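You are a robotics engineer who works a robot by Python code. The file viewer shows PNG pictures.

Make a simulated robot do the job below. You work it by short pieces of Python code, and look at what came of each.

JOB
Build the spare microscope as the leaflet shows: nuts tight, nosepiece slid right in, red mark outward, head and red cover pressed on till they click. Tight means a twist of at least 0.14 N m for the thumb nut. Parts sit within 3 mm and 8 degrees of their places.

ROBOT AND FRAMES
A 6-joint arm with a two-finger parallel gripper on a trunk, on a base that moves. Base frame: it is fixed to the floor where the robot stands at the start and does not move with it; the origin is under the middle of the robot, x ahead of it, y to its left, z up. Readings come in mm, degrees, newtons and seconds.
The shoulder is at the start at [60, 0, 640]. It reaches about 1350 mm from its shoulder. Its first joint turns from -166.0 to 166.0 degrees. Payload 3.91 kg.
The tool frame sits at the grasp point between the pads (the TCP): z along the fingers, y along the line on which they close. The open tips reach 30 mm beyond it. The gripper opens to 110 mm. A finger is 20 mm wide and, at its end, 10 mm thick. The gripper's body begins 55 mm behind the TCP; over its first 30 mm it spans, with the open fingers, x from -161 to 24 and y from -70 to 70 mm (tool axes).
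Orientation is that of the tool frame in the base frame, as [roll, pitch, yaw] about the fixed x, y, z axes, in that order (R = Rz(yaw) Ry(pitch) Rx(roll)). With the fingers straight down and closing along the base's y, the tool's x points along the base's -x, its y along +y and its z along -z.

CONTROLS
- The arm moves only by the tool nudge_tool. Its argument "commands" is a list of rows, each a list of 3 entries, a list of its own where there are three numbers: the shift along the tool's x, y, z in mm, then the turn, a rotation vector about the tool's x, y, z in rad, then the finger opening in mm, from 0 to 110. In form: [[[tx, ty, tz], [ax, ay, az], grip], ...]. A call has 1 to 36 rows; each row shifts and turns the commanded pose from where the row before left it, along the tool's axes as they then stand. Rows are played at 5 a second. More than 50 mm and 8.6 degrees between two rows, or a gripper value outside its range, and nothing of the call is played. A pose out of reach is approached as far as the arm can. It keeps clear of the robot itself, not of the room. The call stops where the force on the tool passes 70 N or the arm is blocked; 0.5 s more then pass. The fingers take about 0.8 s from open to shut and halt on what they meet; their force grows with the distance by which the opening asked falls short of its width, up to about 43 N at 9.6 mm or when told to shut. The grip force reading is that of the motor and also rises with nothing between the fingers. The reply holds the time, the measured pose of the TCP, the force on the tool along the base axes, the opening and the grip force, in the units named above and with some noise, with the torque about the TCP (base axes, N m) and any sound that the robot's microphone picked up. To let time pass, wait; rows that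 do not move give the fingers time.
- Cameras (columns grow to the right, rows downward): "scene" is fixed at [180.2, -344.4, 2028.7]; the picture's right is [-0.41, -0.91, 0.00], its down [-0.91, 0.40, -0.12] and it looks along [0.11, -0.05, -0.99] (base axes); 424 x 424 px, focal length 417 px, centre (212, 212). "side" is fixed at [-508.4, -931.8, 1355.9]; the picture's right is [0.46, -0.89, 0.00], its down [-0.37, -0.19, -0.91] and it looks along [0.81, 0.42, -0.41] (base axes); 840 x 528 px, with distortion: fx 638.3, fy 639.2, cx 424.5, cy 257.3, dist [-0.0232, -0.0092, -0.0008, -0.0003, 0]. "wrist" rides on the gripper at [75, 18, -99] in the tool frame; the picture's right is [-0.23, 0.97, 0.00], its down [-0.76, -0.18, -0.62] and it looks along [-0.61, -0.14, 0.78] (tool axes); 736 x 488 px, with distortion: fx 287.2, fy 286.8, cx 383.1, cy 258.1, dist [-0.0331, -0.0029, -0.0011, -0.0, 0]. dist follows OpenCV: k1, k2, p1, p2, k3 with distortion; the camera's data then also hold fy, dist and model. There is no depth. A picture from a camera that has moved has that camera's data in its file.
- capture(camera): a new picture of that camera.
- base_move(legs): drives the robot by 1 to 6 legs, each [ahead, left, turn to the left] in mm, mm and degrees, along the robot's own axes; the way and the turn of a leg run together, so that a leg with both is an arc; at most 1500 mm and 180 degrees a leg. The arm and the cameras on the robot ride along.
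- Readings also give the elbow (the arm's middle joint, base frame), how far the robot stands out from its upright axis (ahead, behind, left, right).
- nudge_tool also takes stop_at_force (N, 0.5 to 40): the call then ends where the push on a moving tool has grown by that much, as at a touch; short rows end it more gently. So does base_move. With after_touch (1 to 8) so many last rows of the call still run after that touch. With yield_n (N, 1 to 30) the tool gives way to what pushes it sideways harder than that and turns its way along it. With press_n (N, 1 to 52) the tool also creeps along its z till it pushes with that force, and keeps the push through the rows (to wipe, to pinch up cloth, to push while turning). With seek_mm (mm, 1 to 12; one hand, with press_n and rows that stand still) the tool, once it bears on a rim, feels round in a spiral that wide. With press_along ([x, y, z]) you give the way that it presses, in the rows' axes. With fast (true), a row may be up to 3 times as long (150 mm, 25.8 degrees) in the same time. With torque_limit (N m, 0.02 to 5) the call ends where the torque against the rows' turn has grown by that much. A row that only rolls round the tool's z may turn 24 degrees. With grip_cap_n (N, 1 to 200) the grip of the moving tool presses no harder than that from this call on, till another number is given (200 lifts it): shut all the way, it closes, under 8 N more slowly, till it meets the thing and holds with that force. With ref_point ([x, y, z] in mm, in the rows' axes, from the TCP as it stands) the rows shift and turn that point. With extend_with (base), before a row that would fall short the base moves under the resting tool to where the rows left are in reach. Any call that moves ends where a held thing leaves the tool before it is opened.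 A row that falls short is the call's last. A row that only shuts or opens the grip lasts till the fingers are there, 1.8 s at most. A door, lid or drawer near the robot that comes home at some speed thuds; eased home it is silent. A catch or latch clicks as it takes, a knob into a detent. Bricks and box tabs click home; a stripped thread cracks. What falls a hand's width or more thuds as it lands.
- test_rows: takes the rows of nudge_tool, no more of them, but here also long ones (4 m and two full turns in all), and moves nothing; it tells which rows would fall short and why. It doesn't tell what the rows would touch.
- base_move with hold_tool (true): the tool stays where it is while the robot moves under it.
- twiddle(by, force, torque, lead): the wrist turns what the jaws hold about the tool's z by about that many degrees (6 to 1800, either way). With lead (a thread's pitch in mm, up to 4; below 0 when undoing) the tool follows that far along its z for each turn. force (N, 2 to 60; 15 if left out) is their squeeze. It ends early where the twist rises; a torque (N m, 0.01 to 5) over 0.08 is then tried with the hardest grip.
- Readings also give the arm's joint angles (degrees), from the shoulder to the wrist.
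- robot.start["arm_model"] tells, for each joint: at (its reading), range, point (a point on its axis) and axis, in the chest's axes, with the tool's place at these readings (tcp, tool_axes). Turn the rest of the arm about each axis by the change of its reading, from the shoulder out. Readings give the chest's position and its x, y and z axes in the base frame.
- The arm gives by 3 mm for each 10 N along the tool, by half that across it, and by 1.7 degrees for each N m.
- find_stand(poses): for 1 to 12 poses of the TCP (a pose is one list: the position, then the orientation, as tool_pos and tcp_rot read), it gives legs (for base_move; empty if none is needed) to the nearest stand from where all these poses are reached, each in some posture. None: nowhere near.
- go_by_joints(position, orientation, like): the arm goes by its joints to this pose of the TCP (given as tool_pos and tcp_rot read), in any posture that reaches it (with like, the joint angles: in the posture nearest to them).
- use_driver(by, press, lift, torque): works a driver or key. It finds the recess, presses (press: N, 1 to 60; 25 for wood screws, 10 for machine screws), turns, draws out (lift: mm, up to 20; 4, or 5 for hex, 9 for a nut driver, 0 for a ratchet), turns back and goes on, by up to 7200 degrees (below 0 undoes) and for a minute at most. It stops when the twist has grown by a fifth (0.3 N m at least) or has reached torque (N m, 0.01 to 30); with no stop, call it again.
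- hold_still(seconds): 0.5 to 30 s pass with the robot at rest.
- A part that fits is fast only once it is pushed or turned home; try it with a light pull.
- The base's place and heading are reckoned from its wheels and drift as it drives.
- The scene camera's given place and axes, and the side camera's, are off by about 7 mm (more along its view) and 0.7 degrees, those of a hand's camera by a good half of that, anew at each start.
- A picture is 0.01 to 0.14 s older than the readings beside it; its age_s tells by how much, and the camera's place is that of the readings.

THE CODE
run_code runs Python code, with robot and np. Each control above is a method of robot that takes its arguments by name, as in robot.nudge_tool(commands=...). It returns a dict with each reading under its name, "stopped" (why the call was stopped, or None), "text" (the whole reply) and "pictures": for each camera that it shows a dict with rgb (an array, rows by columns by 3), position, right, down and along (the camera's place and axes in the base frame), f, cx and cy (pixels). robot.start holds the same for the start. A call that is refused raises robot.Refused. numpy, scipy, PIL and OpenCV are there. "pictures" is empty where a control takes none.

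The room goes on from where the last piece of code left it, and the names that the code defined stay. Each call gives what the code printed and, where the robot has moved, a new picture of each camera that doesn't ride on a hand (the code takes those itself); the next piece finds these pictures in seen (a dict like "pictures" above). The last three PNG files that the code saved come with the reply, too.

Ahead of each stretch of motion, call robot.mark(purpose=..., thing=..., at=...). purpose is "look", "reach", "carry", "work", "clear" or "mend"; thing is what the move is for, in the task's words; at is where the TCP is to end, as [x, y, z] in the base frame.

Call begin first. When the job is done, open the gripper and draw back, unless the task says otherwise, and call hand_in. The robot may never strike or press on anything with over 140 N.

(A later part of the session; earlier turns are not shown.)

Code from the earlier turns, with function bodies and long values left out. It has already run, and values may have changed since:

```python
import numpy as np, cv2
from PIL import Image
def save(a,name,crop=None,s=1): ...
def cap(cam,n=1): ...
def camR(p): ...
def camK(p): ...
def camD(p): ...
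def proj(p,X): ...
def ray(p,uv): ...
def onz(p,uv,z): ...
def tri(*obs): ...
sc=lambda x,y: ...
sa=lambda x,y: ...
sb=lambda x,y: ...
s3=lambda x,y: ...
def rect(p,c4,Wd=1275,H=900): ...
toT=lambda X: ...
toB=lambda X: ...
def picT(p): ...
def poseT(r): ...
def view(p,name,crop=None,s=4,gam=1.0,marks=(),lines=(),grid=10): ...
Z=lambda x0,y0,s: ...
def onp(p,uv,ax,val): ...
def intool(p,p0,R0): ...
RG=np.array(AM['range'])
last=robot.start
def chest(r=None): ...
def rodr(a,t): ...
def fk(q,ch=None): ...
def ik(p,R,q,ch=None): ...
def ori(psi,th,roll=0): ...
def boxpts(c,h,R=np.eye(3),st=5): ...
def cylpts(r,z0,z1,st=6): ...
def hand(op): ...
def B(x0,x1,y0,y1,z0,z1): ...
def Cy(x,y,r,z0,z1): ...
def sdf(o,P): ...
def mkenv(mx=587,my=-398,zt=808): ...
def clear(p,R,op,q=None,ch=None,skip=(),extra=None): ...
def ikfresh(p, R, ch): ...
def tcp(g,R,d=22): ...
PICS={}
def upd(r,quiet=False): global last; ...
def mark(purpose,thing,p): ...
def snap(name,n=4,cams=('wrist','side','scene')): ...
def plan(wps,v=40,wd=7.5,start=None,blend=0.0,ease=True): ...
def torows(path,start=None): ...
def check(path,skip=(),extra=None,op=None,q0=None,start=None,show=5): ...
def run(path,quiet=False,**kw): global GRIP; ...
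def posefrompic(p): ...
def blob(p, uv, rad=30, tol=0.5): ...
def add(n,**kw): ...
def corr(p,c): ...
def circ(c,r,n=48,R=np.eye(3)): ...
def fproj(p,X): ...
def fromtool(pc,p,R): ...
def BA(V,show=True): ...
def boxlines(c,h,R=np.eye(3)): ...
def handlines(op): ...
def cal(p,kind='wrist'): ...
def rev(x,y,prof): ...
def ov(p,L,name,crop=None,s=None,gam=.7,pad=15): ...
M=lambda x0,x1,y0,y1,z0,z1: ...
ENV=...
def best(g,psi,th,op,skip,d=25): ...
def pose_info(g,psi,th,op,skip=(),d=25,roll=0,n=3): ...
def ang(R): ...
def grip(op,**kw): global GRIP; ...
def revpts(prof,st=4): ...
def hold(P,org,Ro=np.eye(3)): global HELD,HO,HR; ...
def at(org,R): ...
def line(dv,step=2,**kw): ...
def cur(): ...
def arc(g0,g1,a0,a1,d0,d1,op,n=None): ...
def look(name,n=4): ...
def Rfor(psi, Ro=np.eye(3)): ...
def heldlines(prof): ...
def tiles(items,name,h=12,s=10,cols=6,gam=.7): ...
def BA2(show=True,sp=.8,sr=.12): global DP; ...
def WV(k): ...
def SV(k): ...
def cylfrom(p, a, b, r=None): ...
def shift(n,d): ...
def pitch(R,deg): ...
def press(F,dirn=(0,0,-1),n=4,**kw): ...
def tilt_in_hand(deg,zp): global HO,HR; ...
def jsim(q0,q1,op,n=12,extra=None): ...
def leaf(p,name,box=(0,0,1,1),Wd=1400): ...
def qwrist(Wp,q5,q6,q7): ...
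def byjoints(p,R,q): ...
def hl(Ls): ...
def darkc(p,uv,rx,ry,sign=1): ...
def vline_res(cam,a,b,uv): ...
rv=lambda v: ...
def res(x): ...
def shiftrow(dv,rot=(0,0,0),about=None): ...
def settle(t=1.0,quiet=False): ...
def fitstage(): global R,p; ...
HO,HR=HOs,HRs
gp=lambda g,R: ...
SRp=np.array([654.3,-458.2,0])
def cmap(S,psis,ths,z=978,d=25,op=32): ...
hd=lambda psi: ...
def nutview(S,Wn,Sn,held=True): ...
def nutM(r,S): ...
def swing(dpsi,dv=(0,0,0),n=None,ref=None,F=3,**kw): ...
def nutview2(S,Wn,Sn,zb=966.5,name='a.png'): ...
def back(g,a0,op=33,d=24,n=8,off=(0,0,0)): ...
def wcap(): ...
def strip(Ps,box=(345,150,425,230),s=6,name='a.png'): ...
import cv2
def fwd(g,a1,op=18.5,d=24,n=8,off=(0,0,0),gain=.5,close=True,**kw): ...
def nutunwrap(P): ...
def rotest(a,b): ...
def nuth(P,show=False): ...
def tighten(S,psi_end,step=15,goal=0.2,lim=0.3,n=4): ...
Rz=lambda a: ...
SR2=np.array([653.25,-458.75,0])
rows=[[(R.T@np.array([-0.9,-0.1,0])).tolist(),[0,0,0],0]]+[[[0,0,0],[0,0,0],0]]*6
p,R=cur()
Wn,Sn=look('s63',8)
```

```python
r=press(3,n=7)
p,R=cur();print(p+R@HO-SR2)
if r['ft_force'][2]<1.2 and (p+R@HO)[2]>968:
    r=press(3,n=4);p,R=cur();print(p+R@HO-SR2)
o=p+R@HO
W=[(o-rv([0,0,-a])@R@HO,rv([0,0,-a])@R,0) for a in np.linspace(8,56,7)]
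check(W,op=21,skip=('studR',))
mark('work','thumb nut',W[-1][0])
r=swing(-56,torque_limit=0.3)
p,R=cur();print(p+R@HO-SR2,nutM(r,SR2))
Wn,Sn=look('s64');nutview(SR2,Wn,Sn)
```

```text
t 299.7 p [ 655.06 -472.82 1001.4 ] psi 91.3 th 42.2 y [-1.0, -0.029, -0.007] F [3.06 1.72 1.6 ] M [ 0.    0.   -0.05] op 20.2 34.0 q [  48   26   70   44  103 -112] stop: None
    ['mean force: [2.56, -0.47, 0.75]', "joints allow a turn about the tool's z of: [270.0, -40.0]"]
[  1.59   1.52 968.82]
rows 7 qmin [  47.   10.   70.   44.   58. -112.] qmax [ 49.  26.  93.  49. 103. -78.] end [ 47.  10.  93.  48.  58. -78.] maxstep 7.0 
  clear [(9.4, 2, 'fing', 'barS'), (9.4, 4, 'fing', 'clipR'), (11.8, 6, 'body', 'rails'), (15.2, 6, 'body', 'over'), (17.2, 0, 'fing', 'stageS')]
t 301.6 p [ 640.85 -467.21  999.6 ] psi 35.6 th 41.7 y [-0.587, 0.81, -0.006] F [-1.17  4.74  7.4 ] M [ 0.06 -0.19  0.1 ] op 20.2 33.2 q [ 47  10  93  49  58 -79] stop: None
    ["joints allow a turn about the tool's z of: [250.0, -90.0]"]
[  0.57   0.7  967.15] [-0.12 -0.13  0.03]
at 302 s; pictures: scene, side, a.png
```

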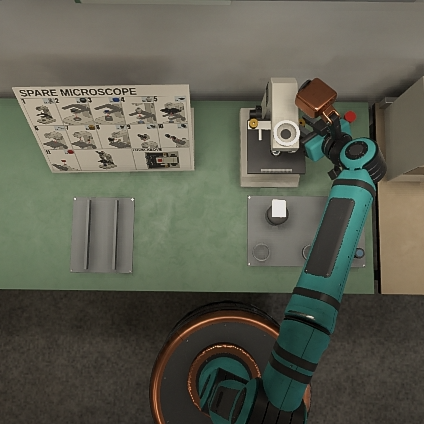

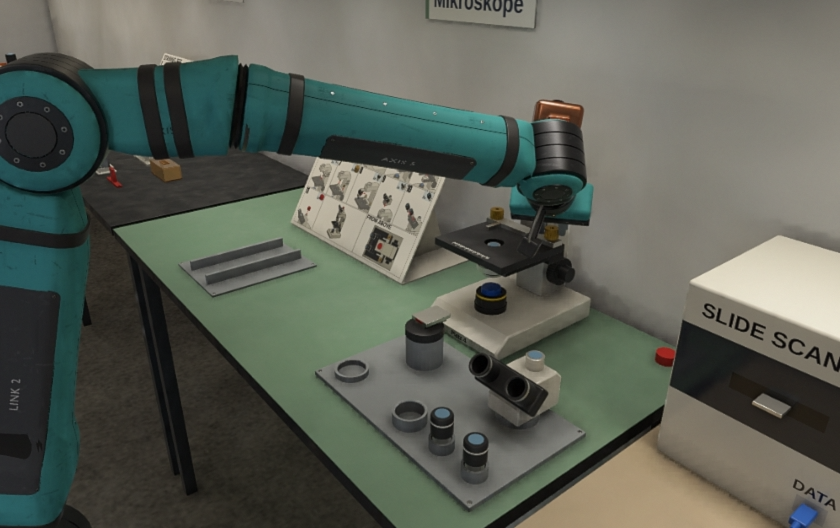

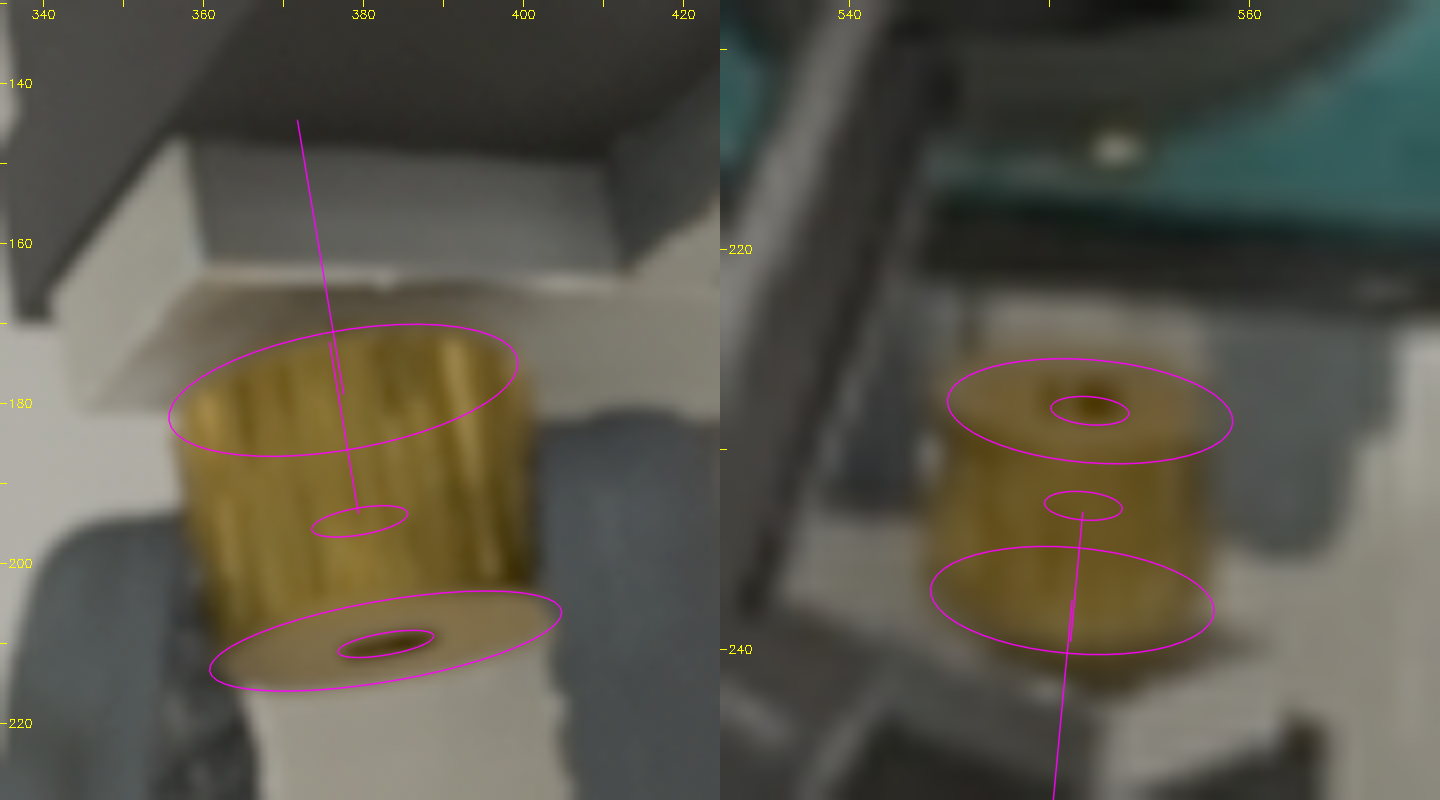

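```python
print(RG)
SR2=np.array([654.0,-458.0,0]);gR=SR2+[0,0,981.5]
B0,B1=(96,29),(19,29)
p,R=cur();g0=p+R[:,2]*24
Wb=arc(g0,gR,ang(R)[:2],B0,24,24,33,n=8)
q1=check(Wb,skip=('studR',),show=8)
Wf=arc(gR,gR,B0,B1,24,24,33,n=10)
check(Wf,skip=('studR',),q0=q1,start=Wb[-1][:2],show=10)
print(robot.test_rows(commands=torows(Wb+Wf))['text'][:400])
```

```text
[[-164.  164.]
 [ -84.  118.]
 [   0.    0.]
 [   2.  147.]
 [-164.  164.]
 [-115.  115.]
 [-172.  172.]]
rows 8 qmin [  47.   10.   69.   49.   58. -114.] qmax [ 51.  30.  93.  55. 112. -79.] end [  49.   30.   69.   54.  112. -114.] maxstep 7.0 
  clear [(7.0, 2, 'fing', 'clipR'), (7.4, 1, 'fing', 'barS'), (13.3, 7, 'fing', 'stageS'), (17.7, 7, 'fing', 'column'), (19.3, 0, 'body', 'rails'), (23.1, 0, 'body', 'over'), (26.5, 7, 'fing', 'forkB'), (26.5, 7, 'fing', 'forkR')]
rows 10 qmin [  46.    5.   69.   54.   39. -114.] qmax [ 51.  30. 103.  67. 112. -84.] end [ 46.   5. 103.  67.  39. -84.] maxstep 8.0 
  clear [(5.5, 4, 'fing', 'clipR'), (5.5, 6, 'fing', 'barS'), (9.6, 9, 'body', 'rails'), (13.3, 0, 'fing', 'stageS'), (16.9, 9, 'body', 'over'), (19.4, 0, 'fing', 'column'), (23.0, 9, 'cam', 'stageS'), (25.6, 9, 'copper', 'topring'), (26.5, 0, 'fing', 'forkB'), (26.5, 0, 'fing', 'forkR')]
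every row is in reach
at 302 s; pictures: scene, side
```

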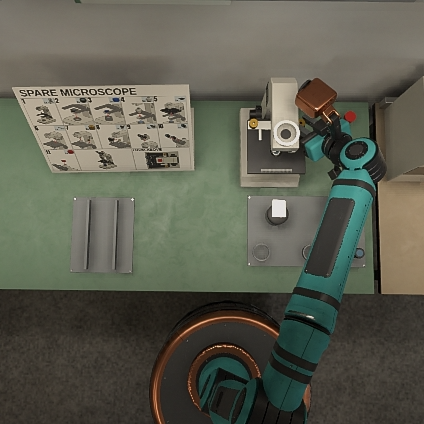

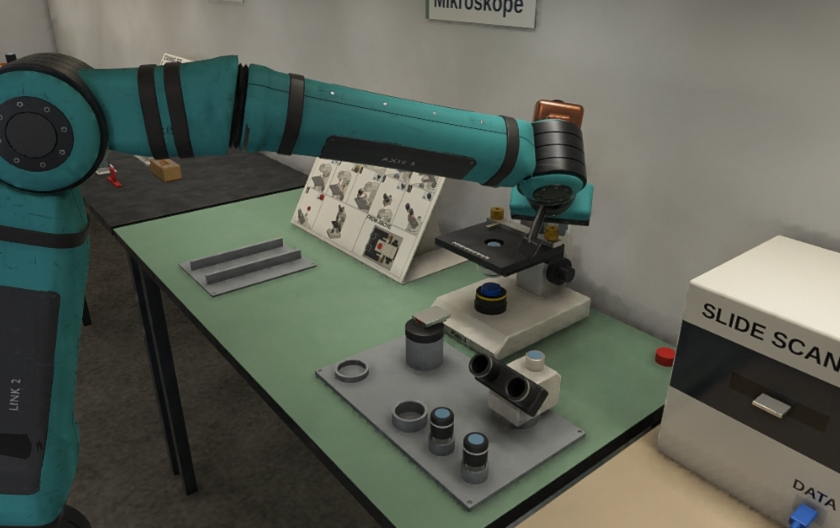

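```python
B0,B1=(94,28),(18,28);GP=[]
def cyc(n,offb=(0,0,0),offf=(0,0,0),op=18.5,g=None,nb=10):
    global r
    g=gR if g is None else g
    for k in range(n):
        F=np.array(toT(last['ft_force']))
        r=back(g,B0,off=np.array(offb)+F*0.22,n=nb);GP.append(wcap())
        if r['stopped']: return False
        r=fwd(g,B1,op=op,off=offf,n=10,torque_limit=0.4)
        if r['stopped'] or nutM(r,SR2)[2]>0.09: return False
    return True
mark('work','thumb nut',tcp(gR,ori(*B1),24))
p,R=cur();g0=p+R[:,2]*24
r=run([(p,R,33)]+arc(g0,gR+np.array(toT(last['ft_force']))*.22,ang(R)[:2],B0,24,24,33,n=8),grip_cap_n=200);GP.append(wcap())
p,R=cur();print(p+R[:,2]*24-gR)
r=fwd(gR,B1,n=10,torque_limit=0.4)
if not r['stopped']: cyc(2)
strip(GP)
```

```text
t 304.9 p [ 653.83 -478.33  991.8 ] psi 93.9 th 28.0 y [-0.998, -0.065, 0.006] F [ 0.25 -0.55  0.1 ] M [-0.01 -0.   -0.01] op 33.4 0.0 q [  50   28   71   55  110 -113] stop: None
    ["joints allow a turn about the tool's z of: [260.0, -30.0]"]
[-1.61  0.81 -0.97]
fwd t 307.8 psi 18.0 err [ 2.34  1.58 -1.13] F [ 2.1  -0.03  0.8 ] Mnut [-0.09 -0.04  0.05] op 21.1 10.3 None []
back t 310.9 psi 93.9 err [-0.93  0.05  0.27] F [ 0.05 -1.08 -0.1 ] None
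fwd t 314.1 psi 17.9 err [2.71 1.39 0.1 ] F [3.64 2.87 0.8 ] Mnut [0.05 0.01 0.01] op 20.9 9.1 None []
back t 317.9 psi 94.1 err [-1.36  0.49  0.33] F [-0.06 -0.36 -0.4 ] None
fwd t 320.9 psi 18.0 err [2.29 1.46 0.07] F [ 1.04  7.84 -0.1 ] Mnut [-0.1  -0.01 -0.01] op 21.0 8.9 None []
at 321 s; pictures: scene, side, a.png
```

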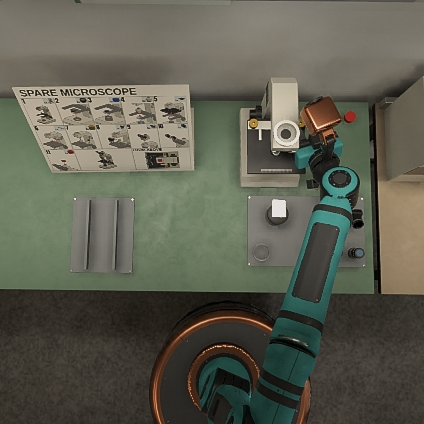

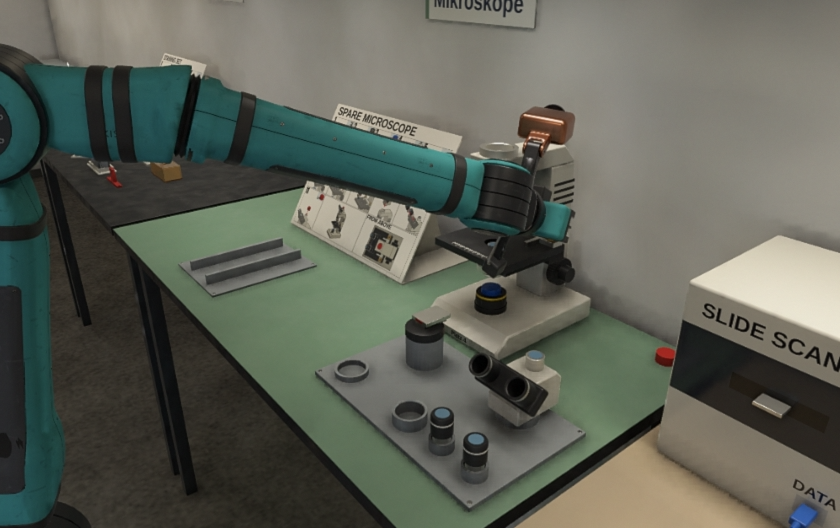

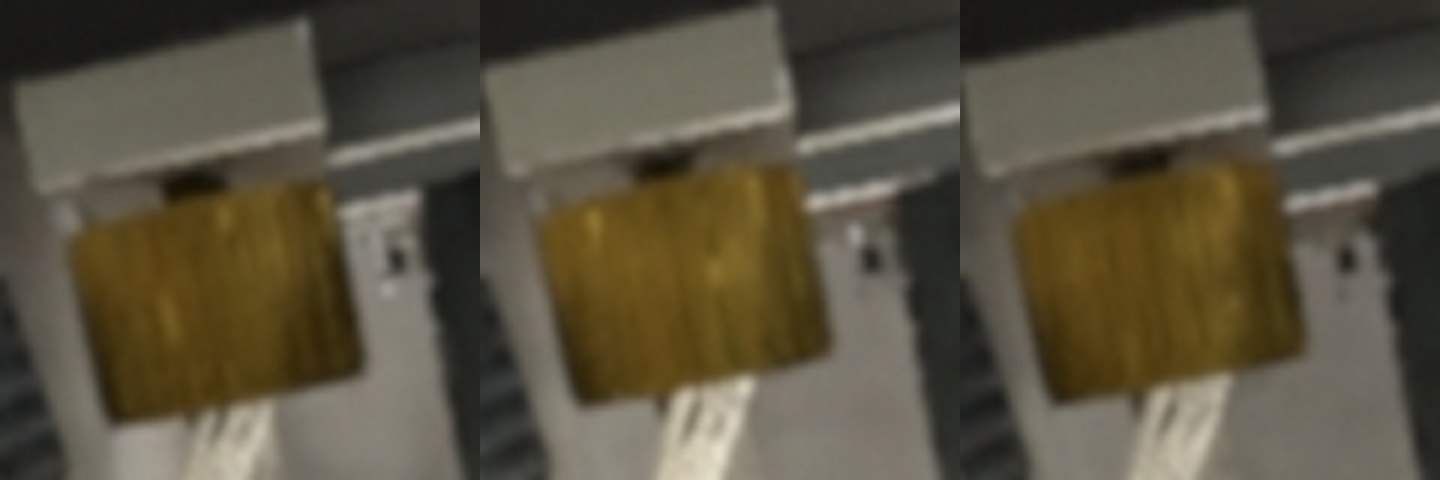

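```python
mark('work','thumb nut',tcp(gR,ori(*B1),24))
ok=cyc(5,offb=(1,-.5,0),offf=(.2,.6,0))
if ok: ok=cyc(5,offb=(1,-.5,0),offf=(.2,.6,0),g=gR-[0,0,.5])
strip(GP[-8:])
```

```text
back t 324.7 psi 94.0 err [-0.65 -1.1   1.49] F [0.6 0.6 0. ] None
fwd t 327.7 psi 18.1 err [ 0.16 -0.4  -1.27] F [5.15 2.45 3.9 ] Mnut [-0.03  0.01 -0.02] op 20.9 8.8 None []
back t 331.6 psi 94.1 err [0.63 0.34 2.2 ] F [-0.4   0.15 -0.5 ] None
fwd t 334.9 psi 17.6 err [2.98 1.53 2.18] F [4.86 1.88 4.1 ] Mnut [-0.02  0.01 -0.02] op 20.9 8.5 None []
back t 338.4 psi 94.2 err [-1.38 -1.14  0.26] F [-0.04  0.09  0.7 ] None
fwd t 341.3 psi 18.0 err [ 1.76  1.31 -0.24] F [ 4.78 -0.13  1.8 ] Mnut [-0.06 -0.03 -0.02] op 21.1 8.9 None []
back t 345.6 psi 94.0 err [ 0.71 -0.14  2.  ] F [ 0.13 -0.05  0.1 ] None
fwd t 348.5 psi 18.1 err [ 2.59  1.25 -0.37] F [3.3  4.58 2.6 ] Mnut [ 0.01 -0.04 -0.02] op 20.8 8.8 None []
back t 352.4 psi 94.0 err [-1.2   0.14  3.  ] F [-0.22  1.44  0.6 ] None
fwd t 355.3 psi 17.9 err [1.51 1.78 0.21] F [2.64 3.62 0.7 ] Mnut [-0.08 -0.03  0.01] op 20.9 9.3 None []
back t 359.0 psi 94.0 err [-0.44 -0.33  1.42] F [-0.38  0.6  -0.1 ] None
fwd t 362.0 psi 18.1 err [2.12 0.5  0.96] F [0.82 5.43 1.7 ] Mnut [-0.06 -0.07 -0.01] op 21.0 8.8 None []
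back t 365.3 psi 93.5 err [ 0.73 -0.62 -0.  ] F [-0.21 -0.75  0.3 ] None
fwd t 368.2 psi 18.2 err [1.84 0.43 0.56] F [ 7.65  1.29 -0.2 ] Mnut [-0.03  0.05  0.03] op 21.1 9.1 None []
back t 372.1 psi 94.0 err [0.24 0.56 2.23] F [-0.17  0.36 -0.3 ] None
fwd t 375.1 psi 17.7 err [2.59 2.05 0.96] F [7.35 0.27 2.4 ] Mnut [-0.03 -0.02 -0.04] op 20.8 8.4 None []
back t 379.0 psi 94.3 err [ 0.1  -2.92 -0.13] F [ 0.5   0.34 -0.1 ] None
fwd t 381.9 psi 17.9 err [-0.52  0.23 -0.46] F [ 1.23 -0.54 -0.2 ] Mnut [-0.1   0.05 -0.06] op 21.2 9.7 None []
back t 385.0 psi 93.9 err [-0.66 -1.2   1.38] F [-0.13  0.05 -0.3 ] None
fwd t 388.1 psi 18.1 err [1.06 1.3  0.11] F [ 8.11 -3.56  0.1 ] Mnut [0.02 0.02 0.03] op 20.9 12.4 None []
at 388 s; pictures: scene, side, a.png
```

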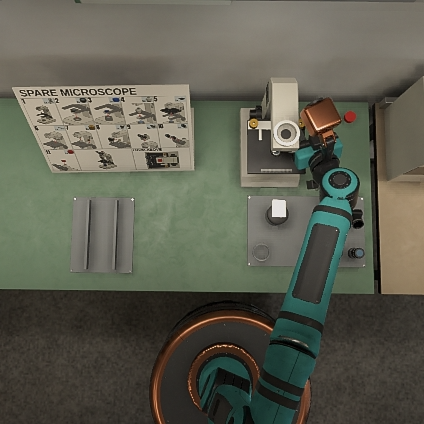

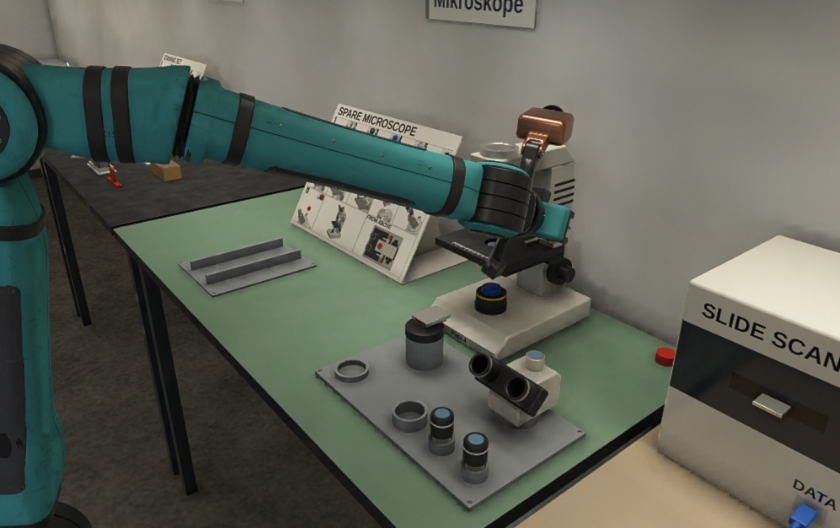

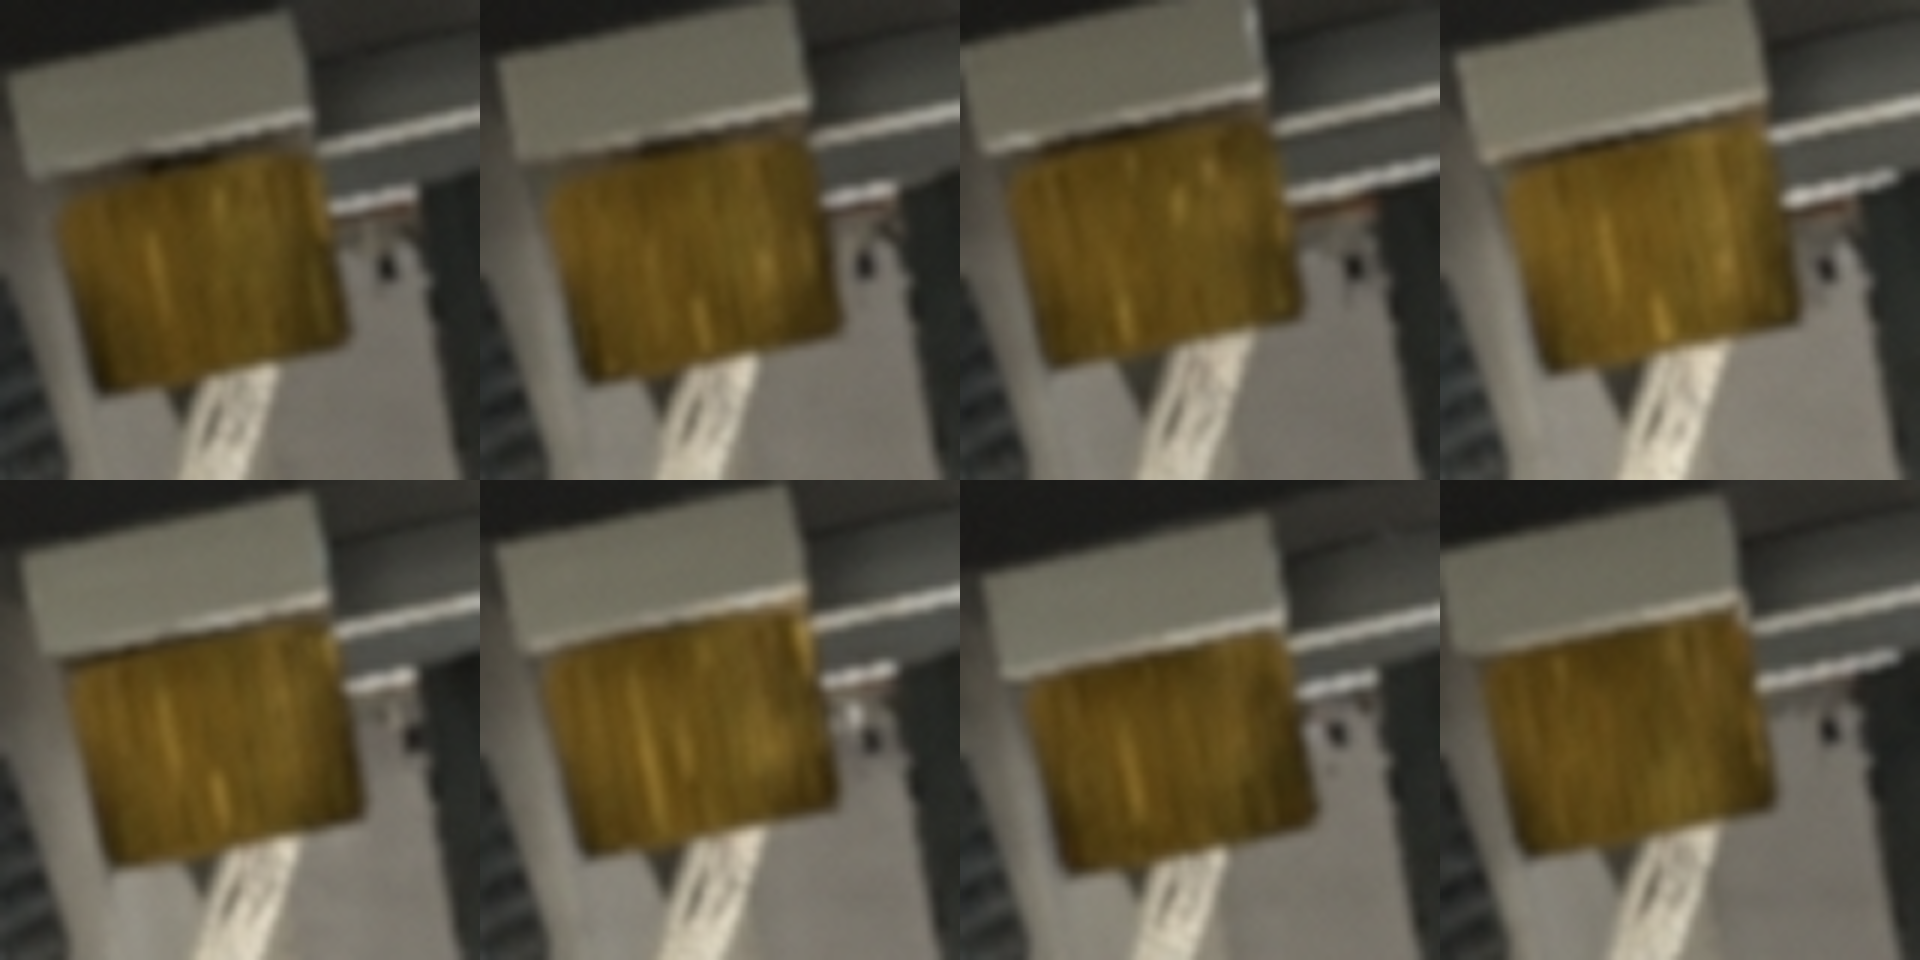

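```python
mark('work','thumb nut',tcp(gR,ori(*B1),24))
F=np.array(toT(last['ft_force']))
r=back(gR-[0,0,1.5],B0,off=np.array([1,-.3,0])+F*0.2,n=10);GP.append(wcap())
r=grip(13)
ok=tighten(SR2,20,step=18.5,goal=0.19)
strip(GP[-3:]+[wcap()])
```

```text
back t 392.2 psi 94.0 err [ 0.59 -0.46  1.27] F [ 0.44 -0.24  0.5 ] None
t 392.8 p [ 656.82 -479.82  990.6 ] psi 94.1 th 27.8 y [-0.997, -0.071, 0.002] F [-2.67  0.32 -0.4 ] M [-0.01 -0.03  0.01] op 20.7 34.2 q [  50   29   71   55  110 -114] stop: None
    ['mean force: [-1.32, 0.91, -0.15]', "joints allow a turn about the tool's z of: [260.0, -30.0]"]
t 394.5 p [ 649.21 -481.21  991.2 ] psi 76.0 th 27.7 y [-0.97, 0.241, -0.002] F [-2.32 -1.17  3.4 ] M [ 0.07 -0.03  0.24] op 20.3 32.9 q [  51   22   81   60   95 -108] stop: None
    ["joints allow a turn about the tool's z of: [280.0, -60.0]"]
   Mnut [ 0.01 -0.06  0.19]
at 394 s; pictures: scene, side, a.png
```

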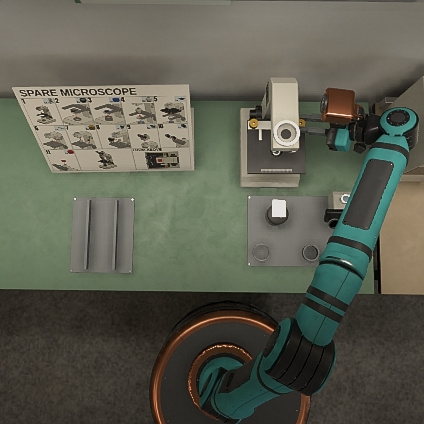

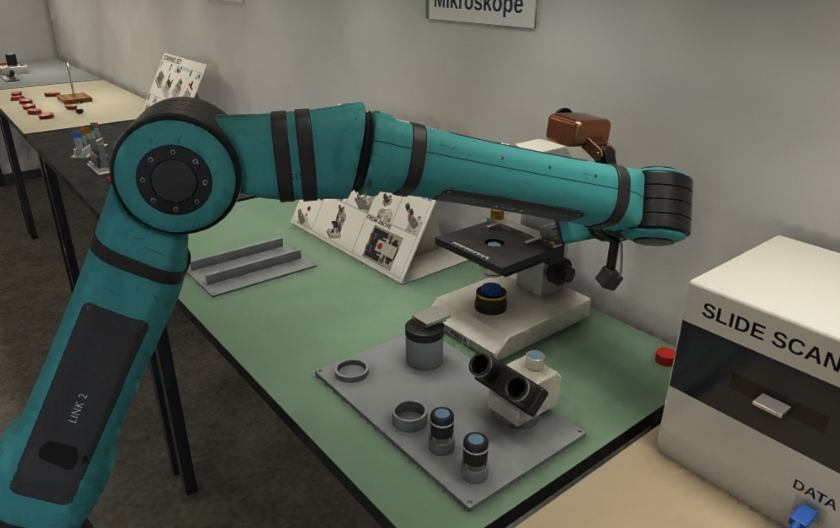

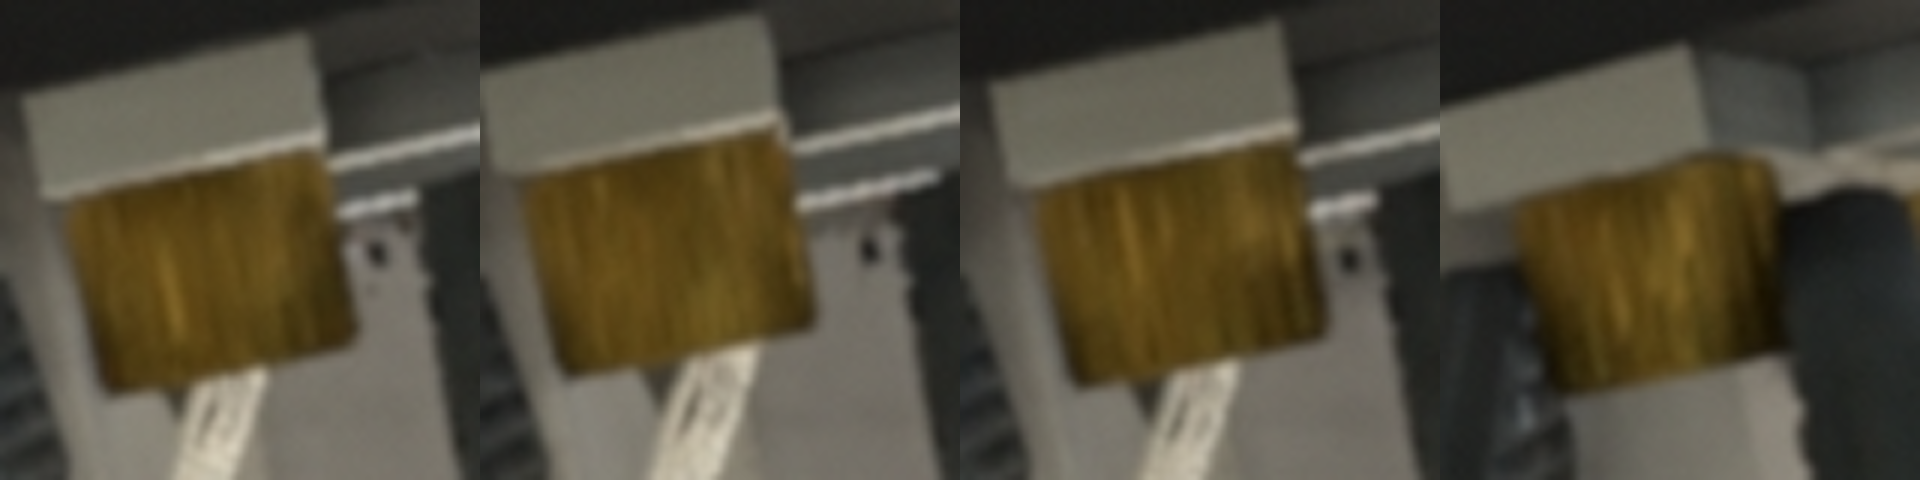

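```python
p,R=cur();ref=R.T@(SR2+[0,0,975]-p)
r=swing(-5,n=2,ref=ref,F=0,torque_limit=0.3);print(nutM(r,SR2))
r=settle(.5);print(nutM(r,SR2))
Wn,Sn=look('s65')
view(Wn,'a.png',None,2)
```

```text
t 395.2 p [ 646.72 -480.58  991.  ] psi 70.9 th 28.0 y [-0.946, 0.324, -0.005] F [ 4.03 -1.13  0.  ] M [-0.01 -0.1   0.2 ] op 20.3 32.7 q [  52   21   83   61   90 -106] stop: None
    ["joints allow a turn about the tool's z of: [270.0, -60.0]"]
[ 0.01 -0.03  0.3 ]
t 395.7 p [ 646.59 -480.53  991.  ] psi 70.8 th 28.0 y [-0.945, 0.326, -0.005] F [ 4.19 -1.72  0.2 ] M [ 0.08 -0.03  0.09] op 20.3 31.9 q [  52   21   83   61   90 -106] stop: None
    ['mean force: [1.91, -2.51, 0.31]']
[0.1  0.04 0.2 ]
at 396 s; pictures: scene, side, a.png
```

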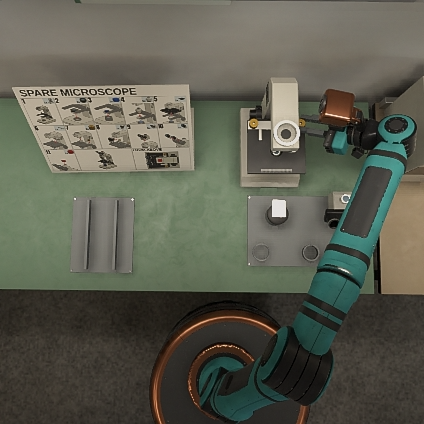

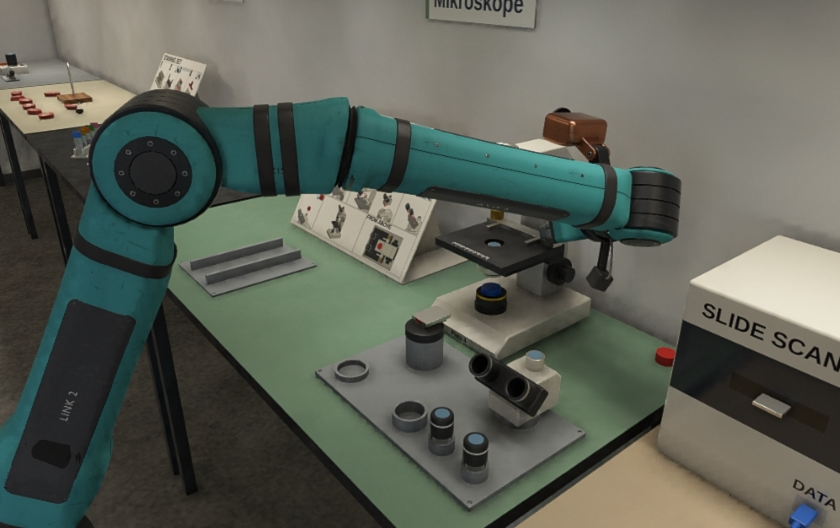

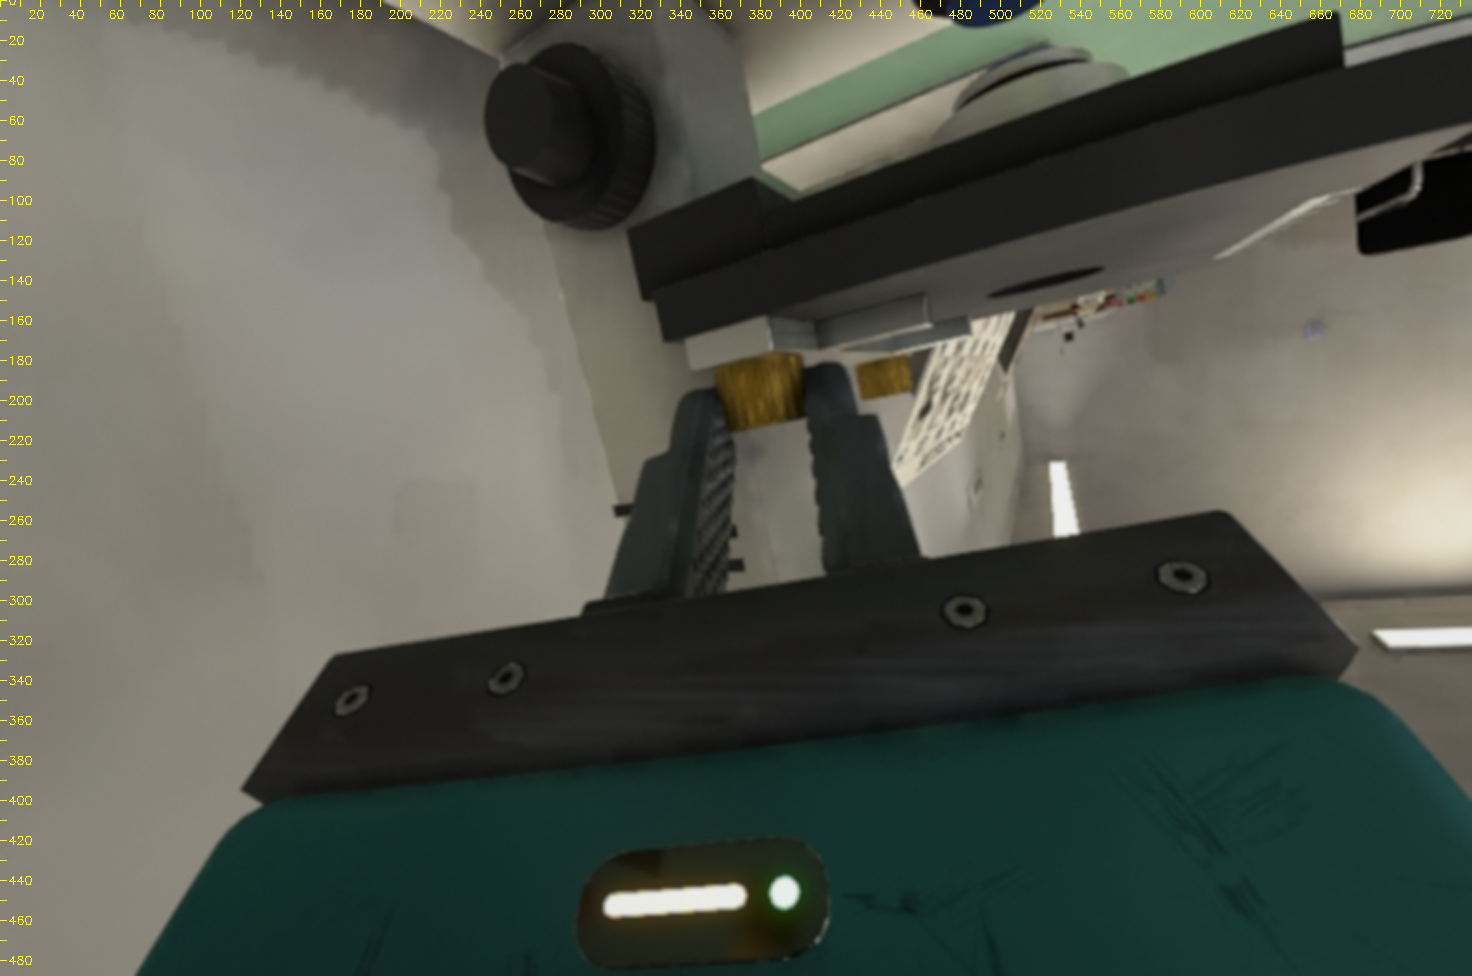

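```python
ENV['nutR']=Cy(SR2[0],SR2[1],11,964,981)
def where(X,n=8):
    out=[]
    for k in PICS:
        try: P=WV(k)
        except Exception as e: continue
        d=np.array(X)-P['position']
        if d@P['along']<20: continue
        u=fproj(P,X)[0]
        if d@P['along']/np.linalg.norm(d)<0.55: continue
        vis=(10<u[0]<726 and 10<u[1]<480) and not (130<u[0]<690 and u[1]>325-(u[0]-167)*0.16)
        if vis: out.append((round(float(np.linalg.norm(d))),k,u.round().tolist(),np.round(P['position']).tolist()))
    for o in sorted(out)[:n]: print(o)
    return [o[1] for o in sorted(out)]
ks=where([556,-397.4,1066]);print();kn=where([431.5,-416.5,870],12);print();kh=where([450,-597,870],12)
```

```text
(188, 's36', [253.0, 225.0], [412.0, -470.0, 969.0])
(189, 's34', [249.0, 220.0], [410.0, -466.0, 967.0])
(189, 's35', [250.0, 220.0], [410.0, -466.0, 968.0])
(190, 's33', [261.0, 225.0], [408.0, -472.0, 973.0])
(192, 's37', [242.0, 229.0], [412.0, -470.0, 961.0])
(208, 's38', [206.0, 235.0], [411.0, -470.0, 935.0])
(240, 's39', [261.0, 165.0], [349.0, -454.0, 960.0])
(441, 's28', [17.0, 379.0], [272.0, -74.0, 968.0])

(107, 's5', [650.0, 238.0], [327.0, -433.0, 887.0])
(138, 's19', [39.0, 294.0], [448.0, -282.0, 847.0])
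(144, 's4', [559.0, 164.0], [301.0, -420.0, 931.0])
(149, 's9', [87.0, 296.0], [436.0, -270.0, 845.0])
(154, 's14', [116.0, 261.0], [421.0, -263.0, 859.0])
(156, 's22', [96.0, 226.0], [422.0, -261.0, 866.0])
(179, 's15', [523.0, 202.0], [369.0, -267.0, 947.0])
(187, 's24', [592.0, 186.0], [270.0, -332.0, 831.0])
(222, 's23', [560.0, 163.0], [245.0, -299.0, 838.0])
(234, 's26', [40.0, 91.0], [593.0, -259.0, 930.0])
(239, 's27', [170.0, 36.0], [538.0, -218.0, 949.0])
(241, 's25', [42.0, 74.0], [593.0, -256.0, 948.0])

(239, 's4', [312.0, 275.0], [301.0, -420.0, 931.0])
(293, 's21', [12.0, 267.0], [484.0, -308.0, 840.0])
(294, 's11', [24.0, 285.0], [483.0, -307.0, 835.0])
(294, 's12', [23.0, 289.0], [484.0, -307.0, 834.0])
(294, 's13', [29.0, 300.0], [484.0, -308.0, 830.0])
(294, 's3', [293.0, 179.0], [205.0, -488.0, 990.0])
(297, 's10', [22.0, 284.0], [483.0, -303.0, 836.0])
(316, 's19', [74.0, 232.0], [448.0, -282.0, 847.0])
(323, 's24', [423.0, 181.0], [270.0, -332.0, 831.0])
(328, 's9', [102.0, 251.0], [436.0, -270.0, 845.0])
(335, 's14', [117.0, 244.0], [421.0, -263.0, 859.0])
(337, 's22', [103.0, 217.0], [422.0, -261.0, 866.0])
at 396 s; pictures: none, as the robot has not moved
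```

```python
from PIL import ImageDraw
def upv(P,X,half=50,N=600,lines=None,gam=0.7):
    """upright virtual view centred on X; returns image and a virtual pinhole"""
    X=np.array(X,float);d=X-P['position'];D=np.linalg.norm(d);a=d/D;rt=np.cross(a,[0,0,1.]);rt/=np.linalg.norm(rt);dn=np.cross(a,rt)
    s=np.linspace(-half,half,N);G=X+s[None,:,None]*rt+s[:,None,None]*dn
    uv=fproj(P,G.reshape(-1,3)).reshape(N,N,2).astype(np.float32)
    im=cv2.remap(np.asarray(P['rgb']).astype(np.float32),uv[...,0]-OFFS,uv[...,1]-OFFS,cv2.INTER_CUBIC)
    im=Image.fromarray((255*np.clip(im/255,0,1)**gam).astype(np.uint8));dr=ImageDraw.Draw(im)
    for L in (lines or []):
        q=np.atleast_2d(L)-P['position'];z=q@a;x=(q@rt*D/z+half)/(2*half)*(N-1);y=(q@dn*D/z+half)/(2*half)*(N-1)
        dr.line(list(zip(x,y)),fill=(255,0,255))
    return np.array(im),(P['position'],X,rt,dn,half,N)
def vray(V,xy):
    c,X,rt,dn,half,N=V;G=X+(xy[0]/(N-1)*2-1)*half*rt+(xy[1]/(N-1)*2-1)*half*dn;d=G-c;return c,d/np.linalg.norm(d)
def vtri(*obs):
    A=np.zeros((3,3));b=np.zeros(3);RR=[vray(V,xy) for V,xy in obs]
    for c,d in RR: M=np.eye(3)-np.outer(d,d);A+=M;b+=M@c
    X=np.linalg.solve(A,b);return X,[round(float(np.linalg.norm(np.cross(X-c,d))),2) for c,d in RR]
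def von(V,xy,ax,val):
    c,d=vray(V,xy);return c+d*(val-c[ax])/d[ax]
def multi(Ps,X,half,N=600,lines=None,name='a.png',cols=3,gam=.7):
    R_=[upv(P,X,half,N,lines,gam) for P in Ps];ims=[a for a,b in R_]
    while len(ims)%cols and len(ims)>cols: ims.append(ims[0]*0)
    Image.fromarray(np.vstack([np.hstack(ims[i:i+cols]) for i in range(0,len(ims),cols)])).save(name);return [b for a,b in R_]
OFFS=0.5
Vs=multi([WV(k) for k in ('s36','s37','s38','s39')],[565,-397.4,1066],45,800,name='a.png',cols=2)
Vn=multi([WV(k) for k in ('s5','s4','s19','s14','s22','s24')],[437,-416.5,866],45,640,name='b.png')
```

```text
at 396 s; pictures: a.png, b.png
```

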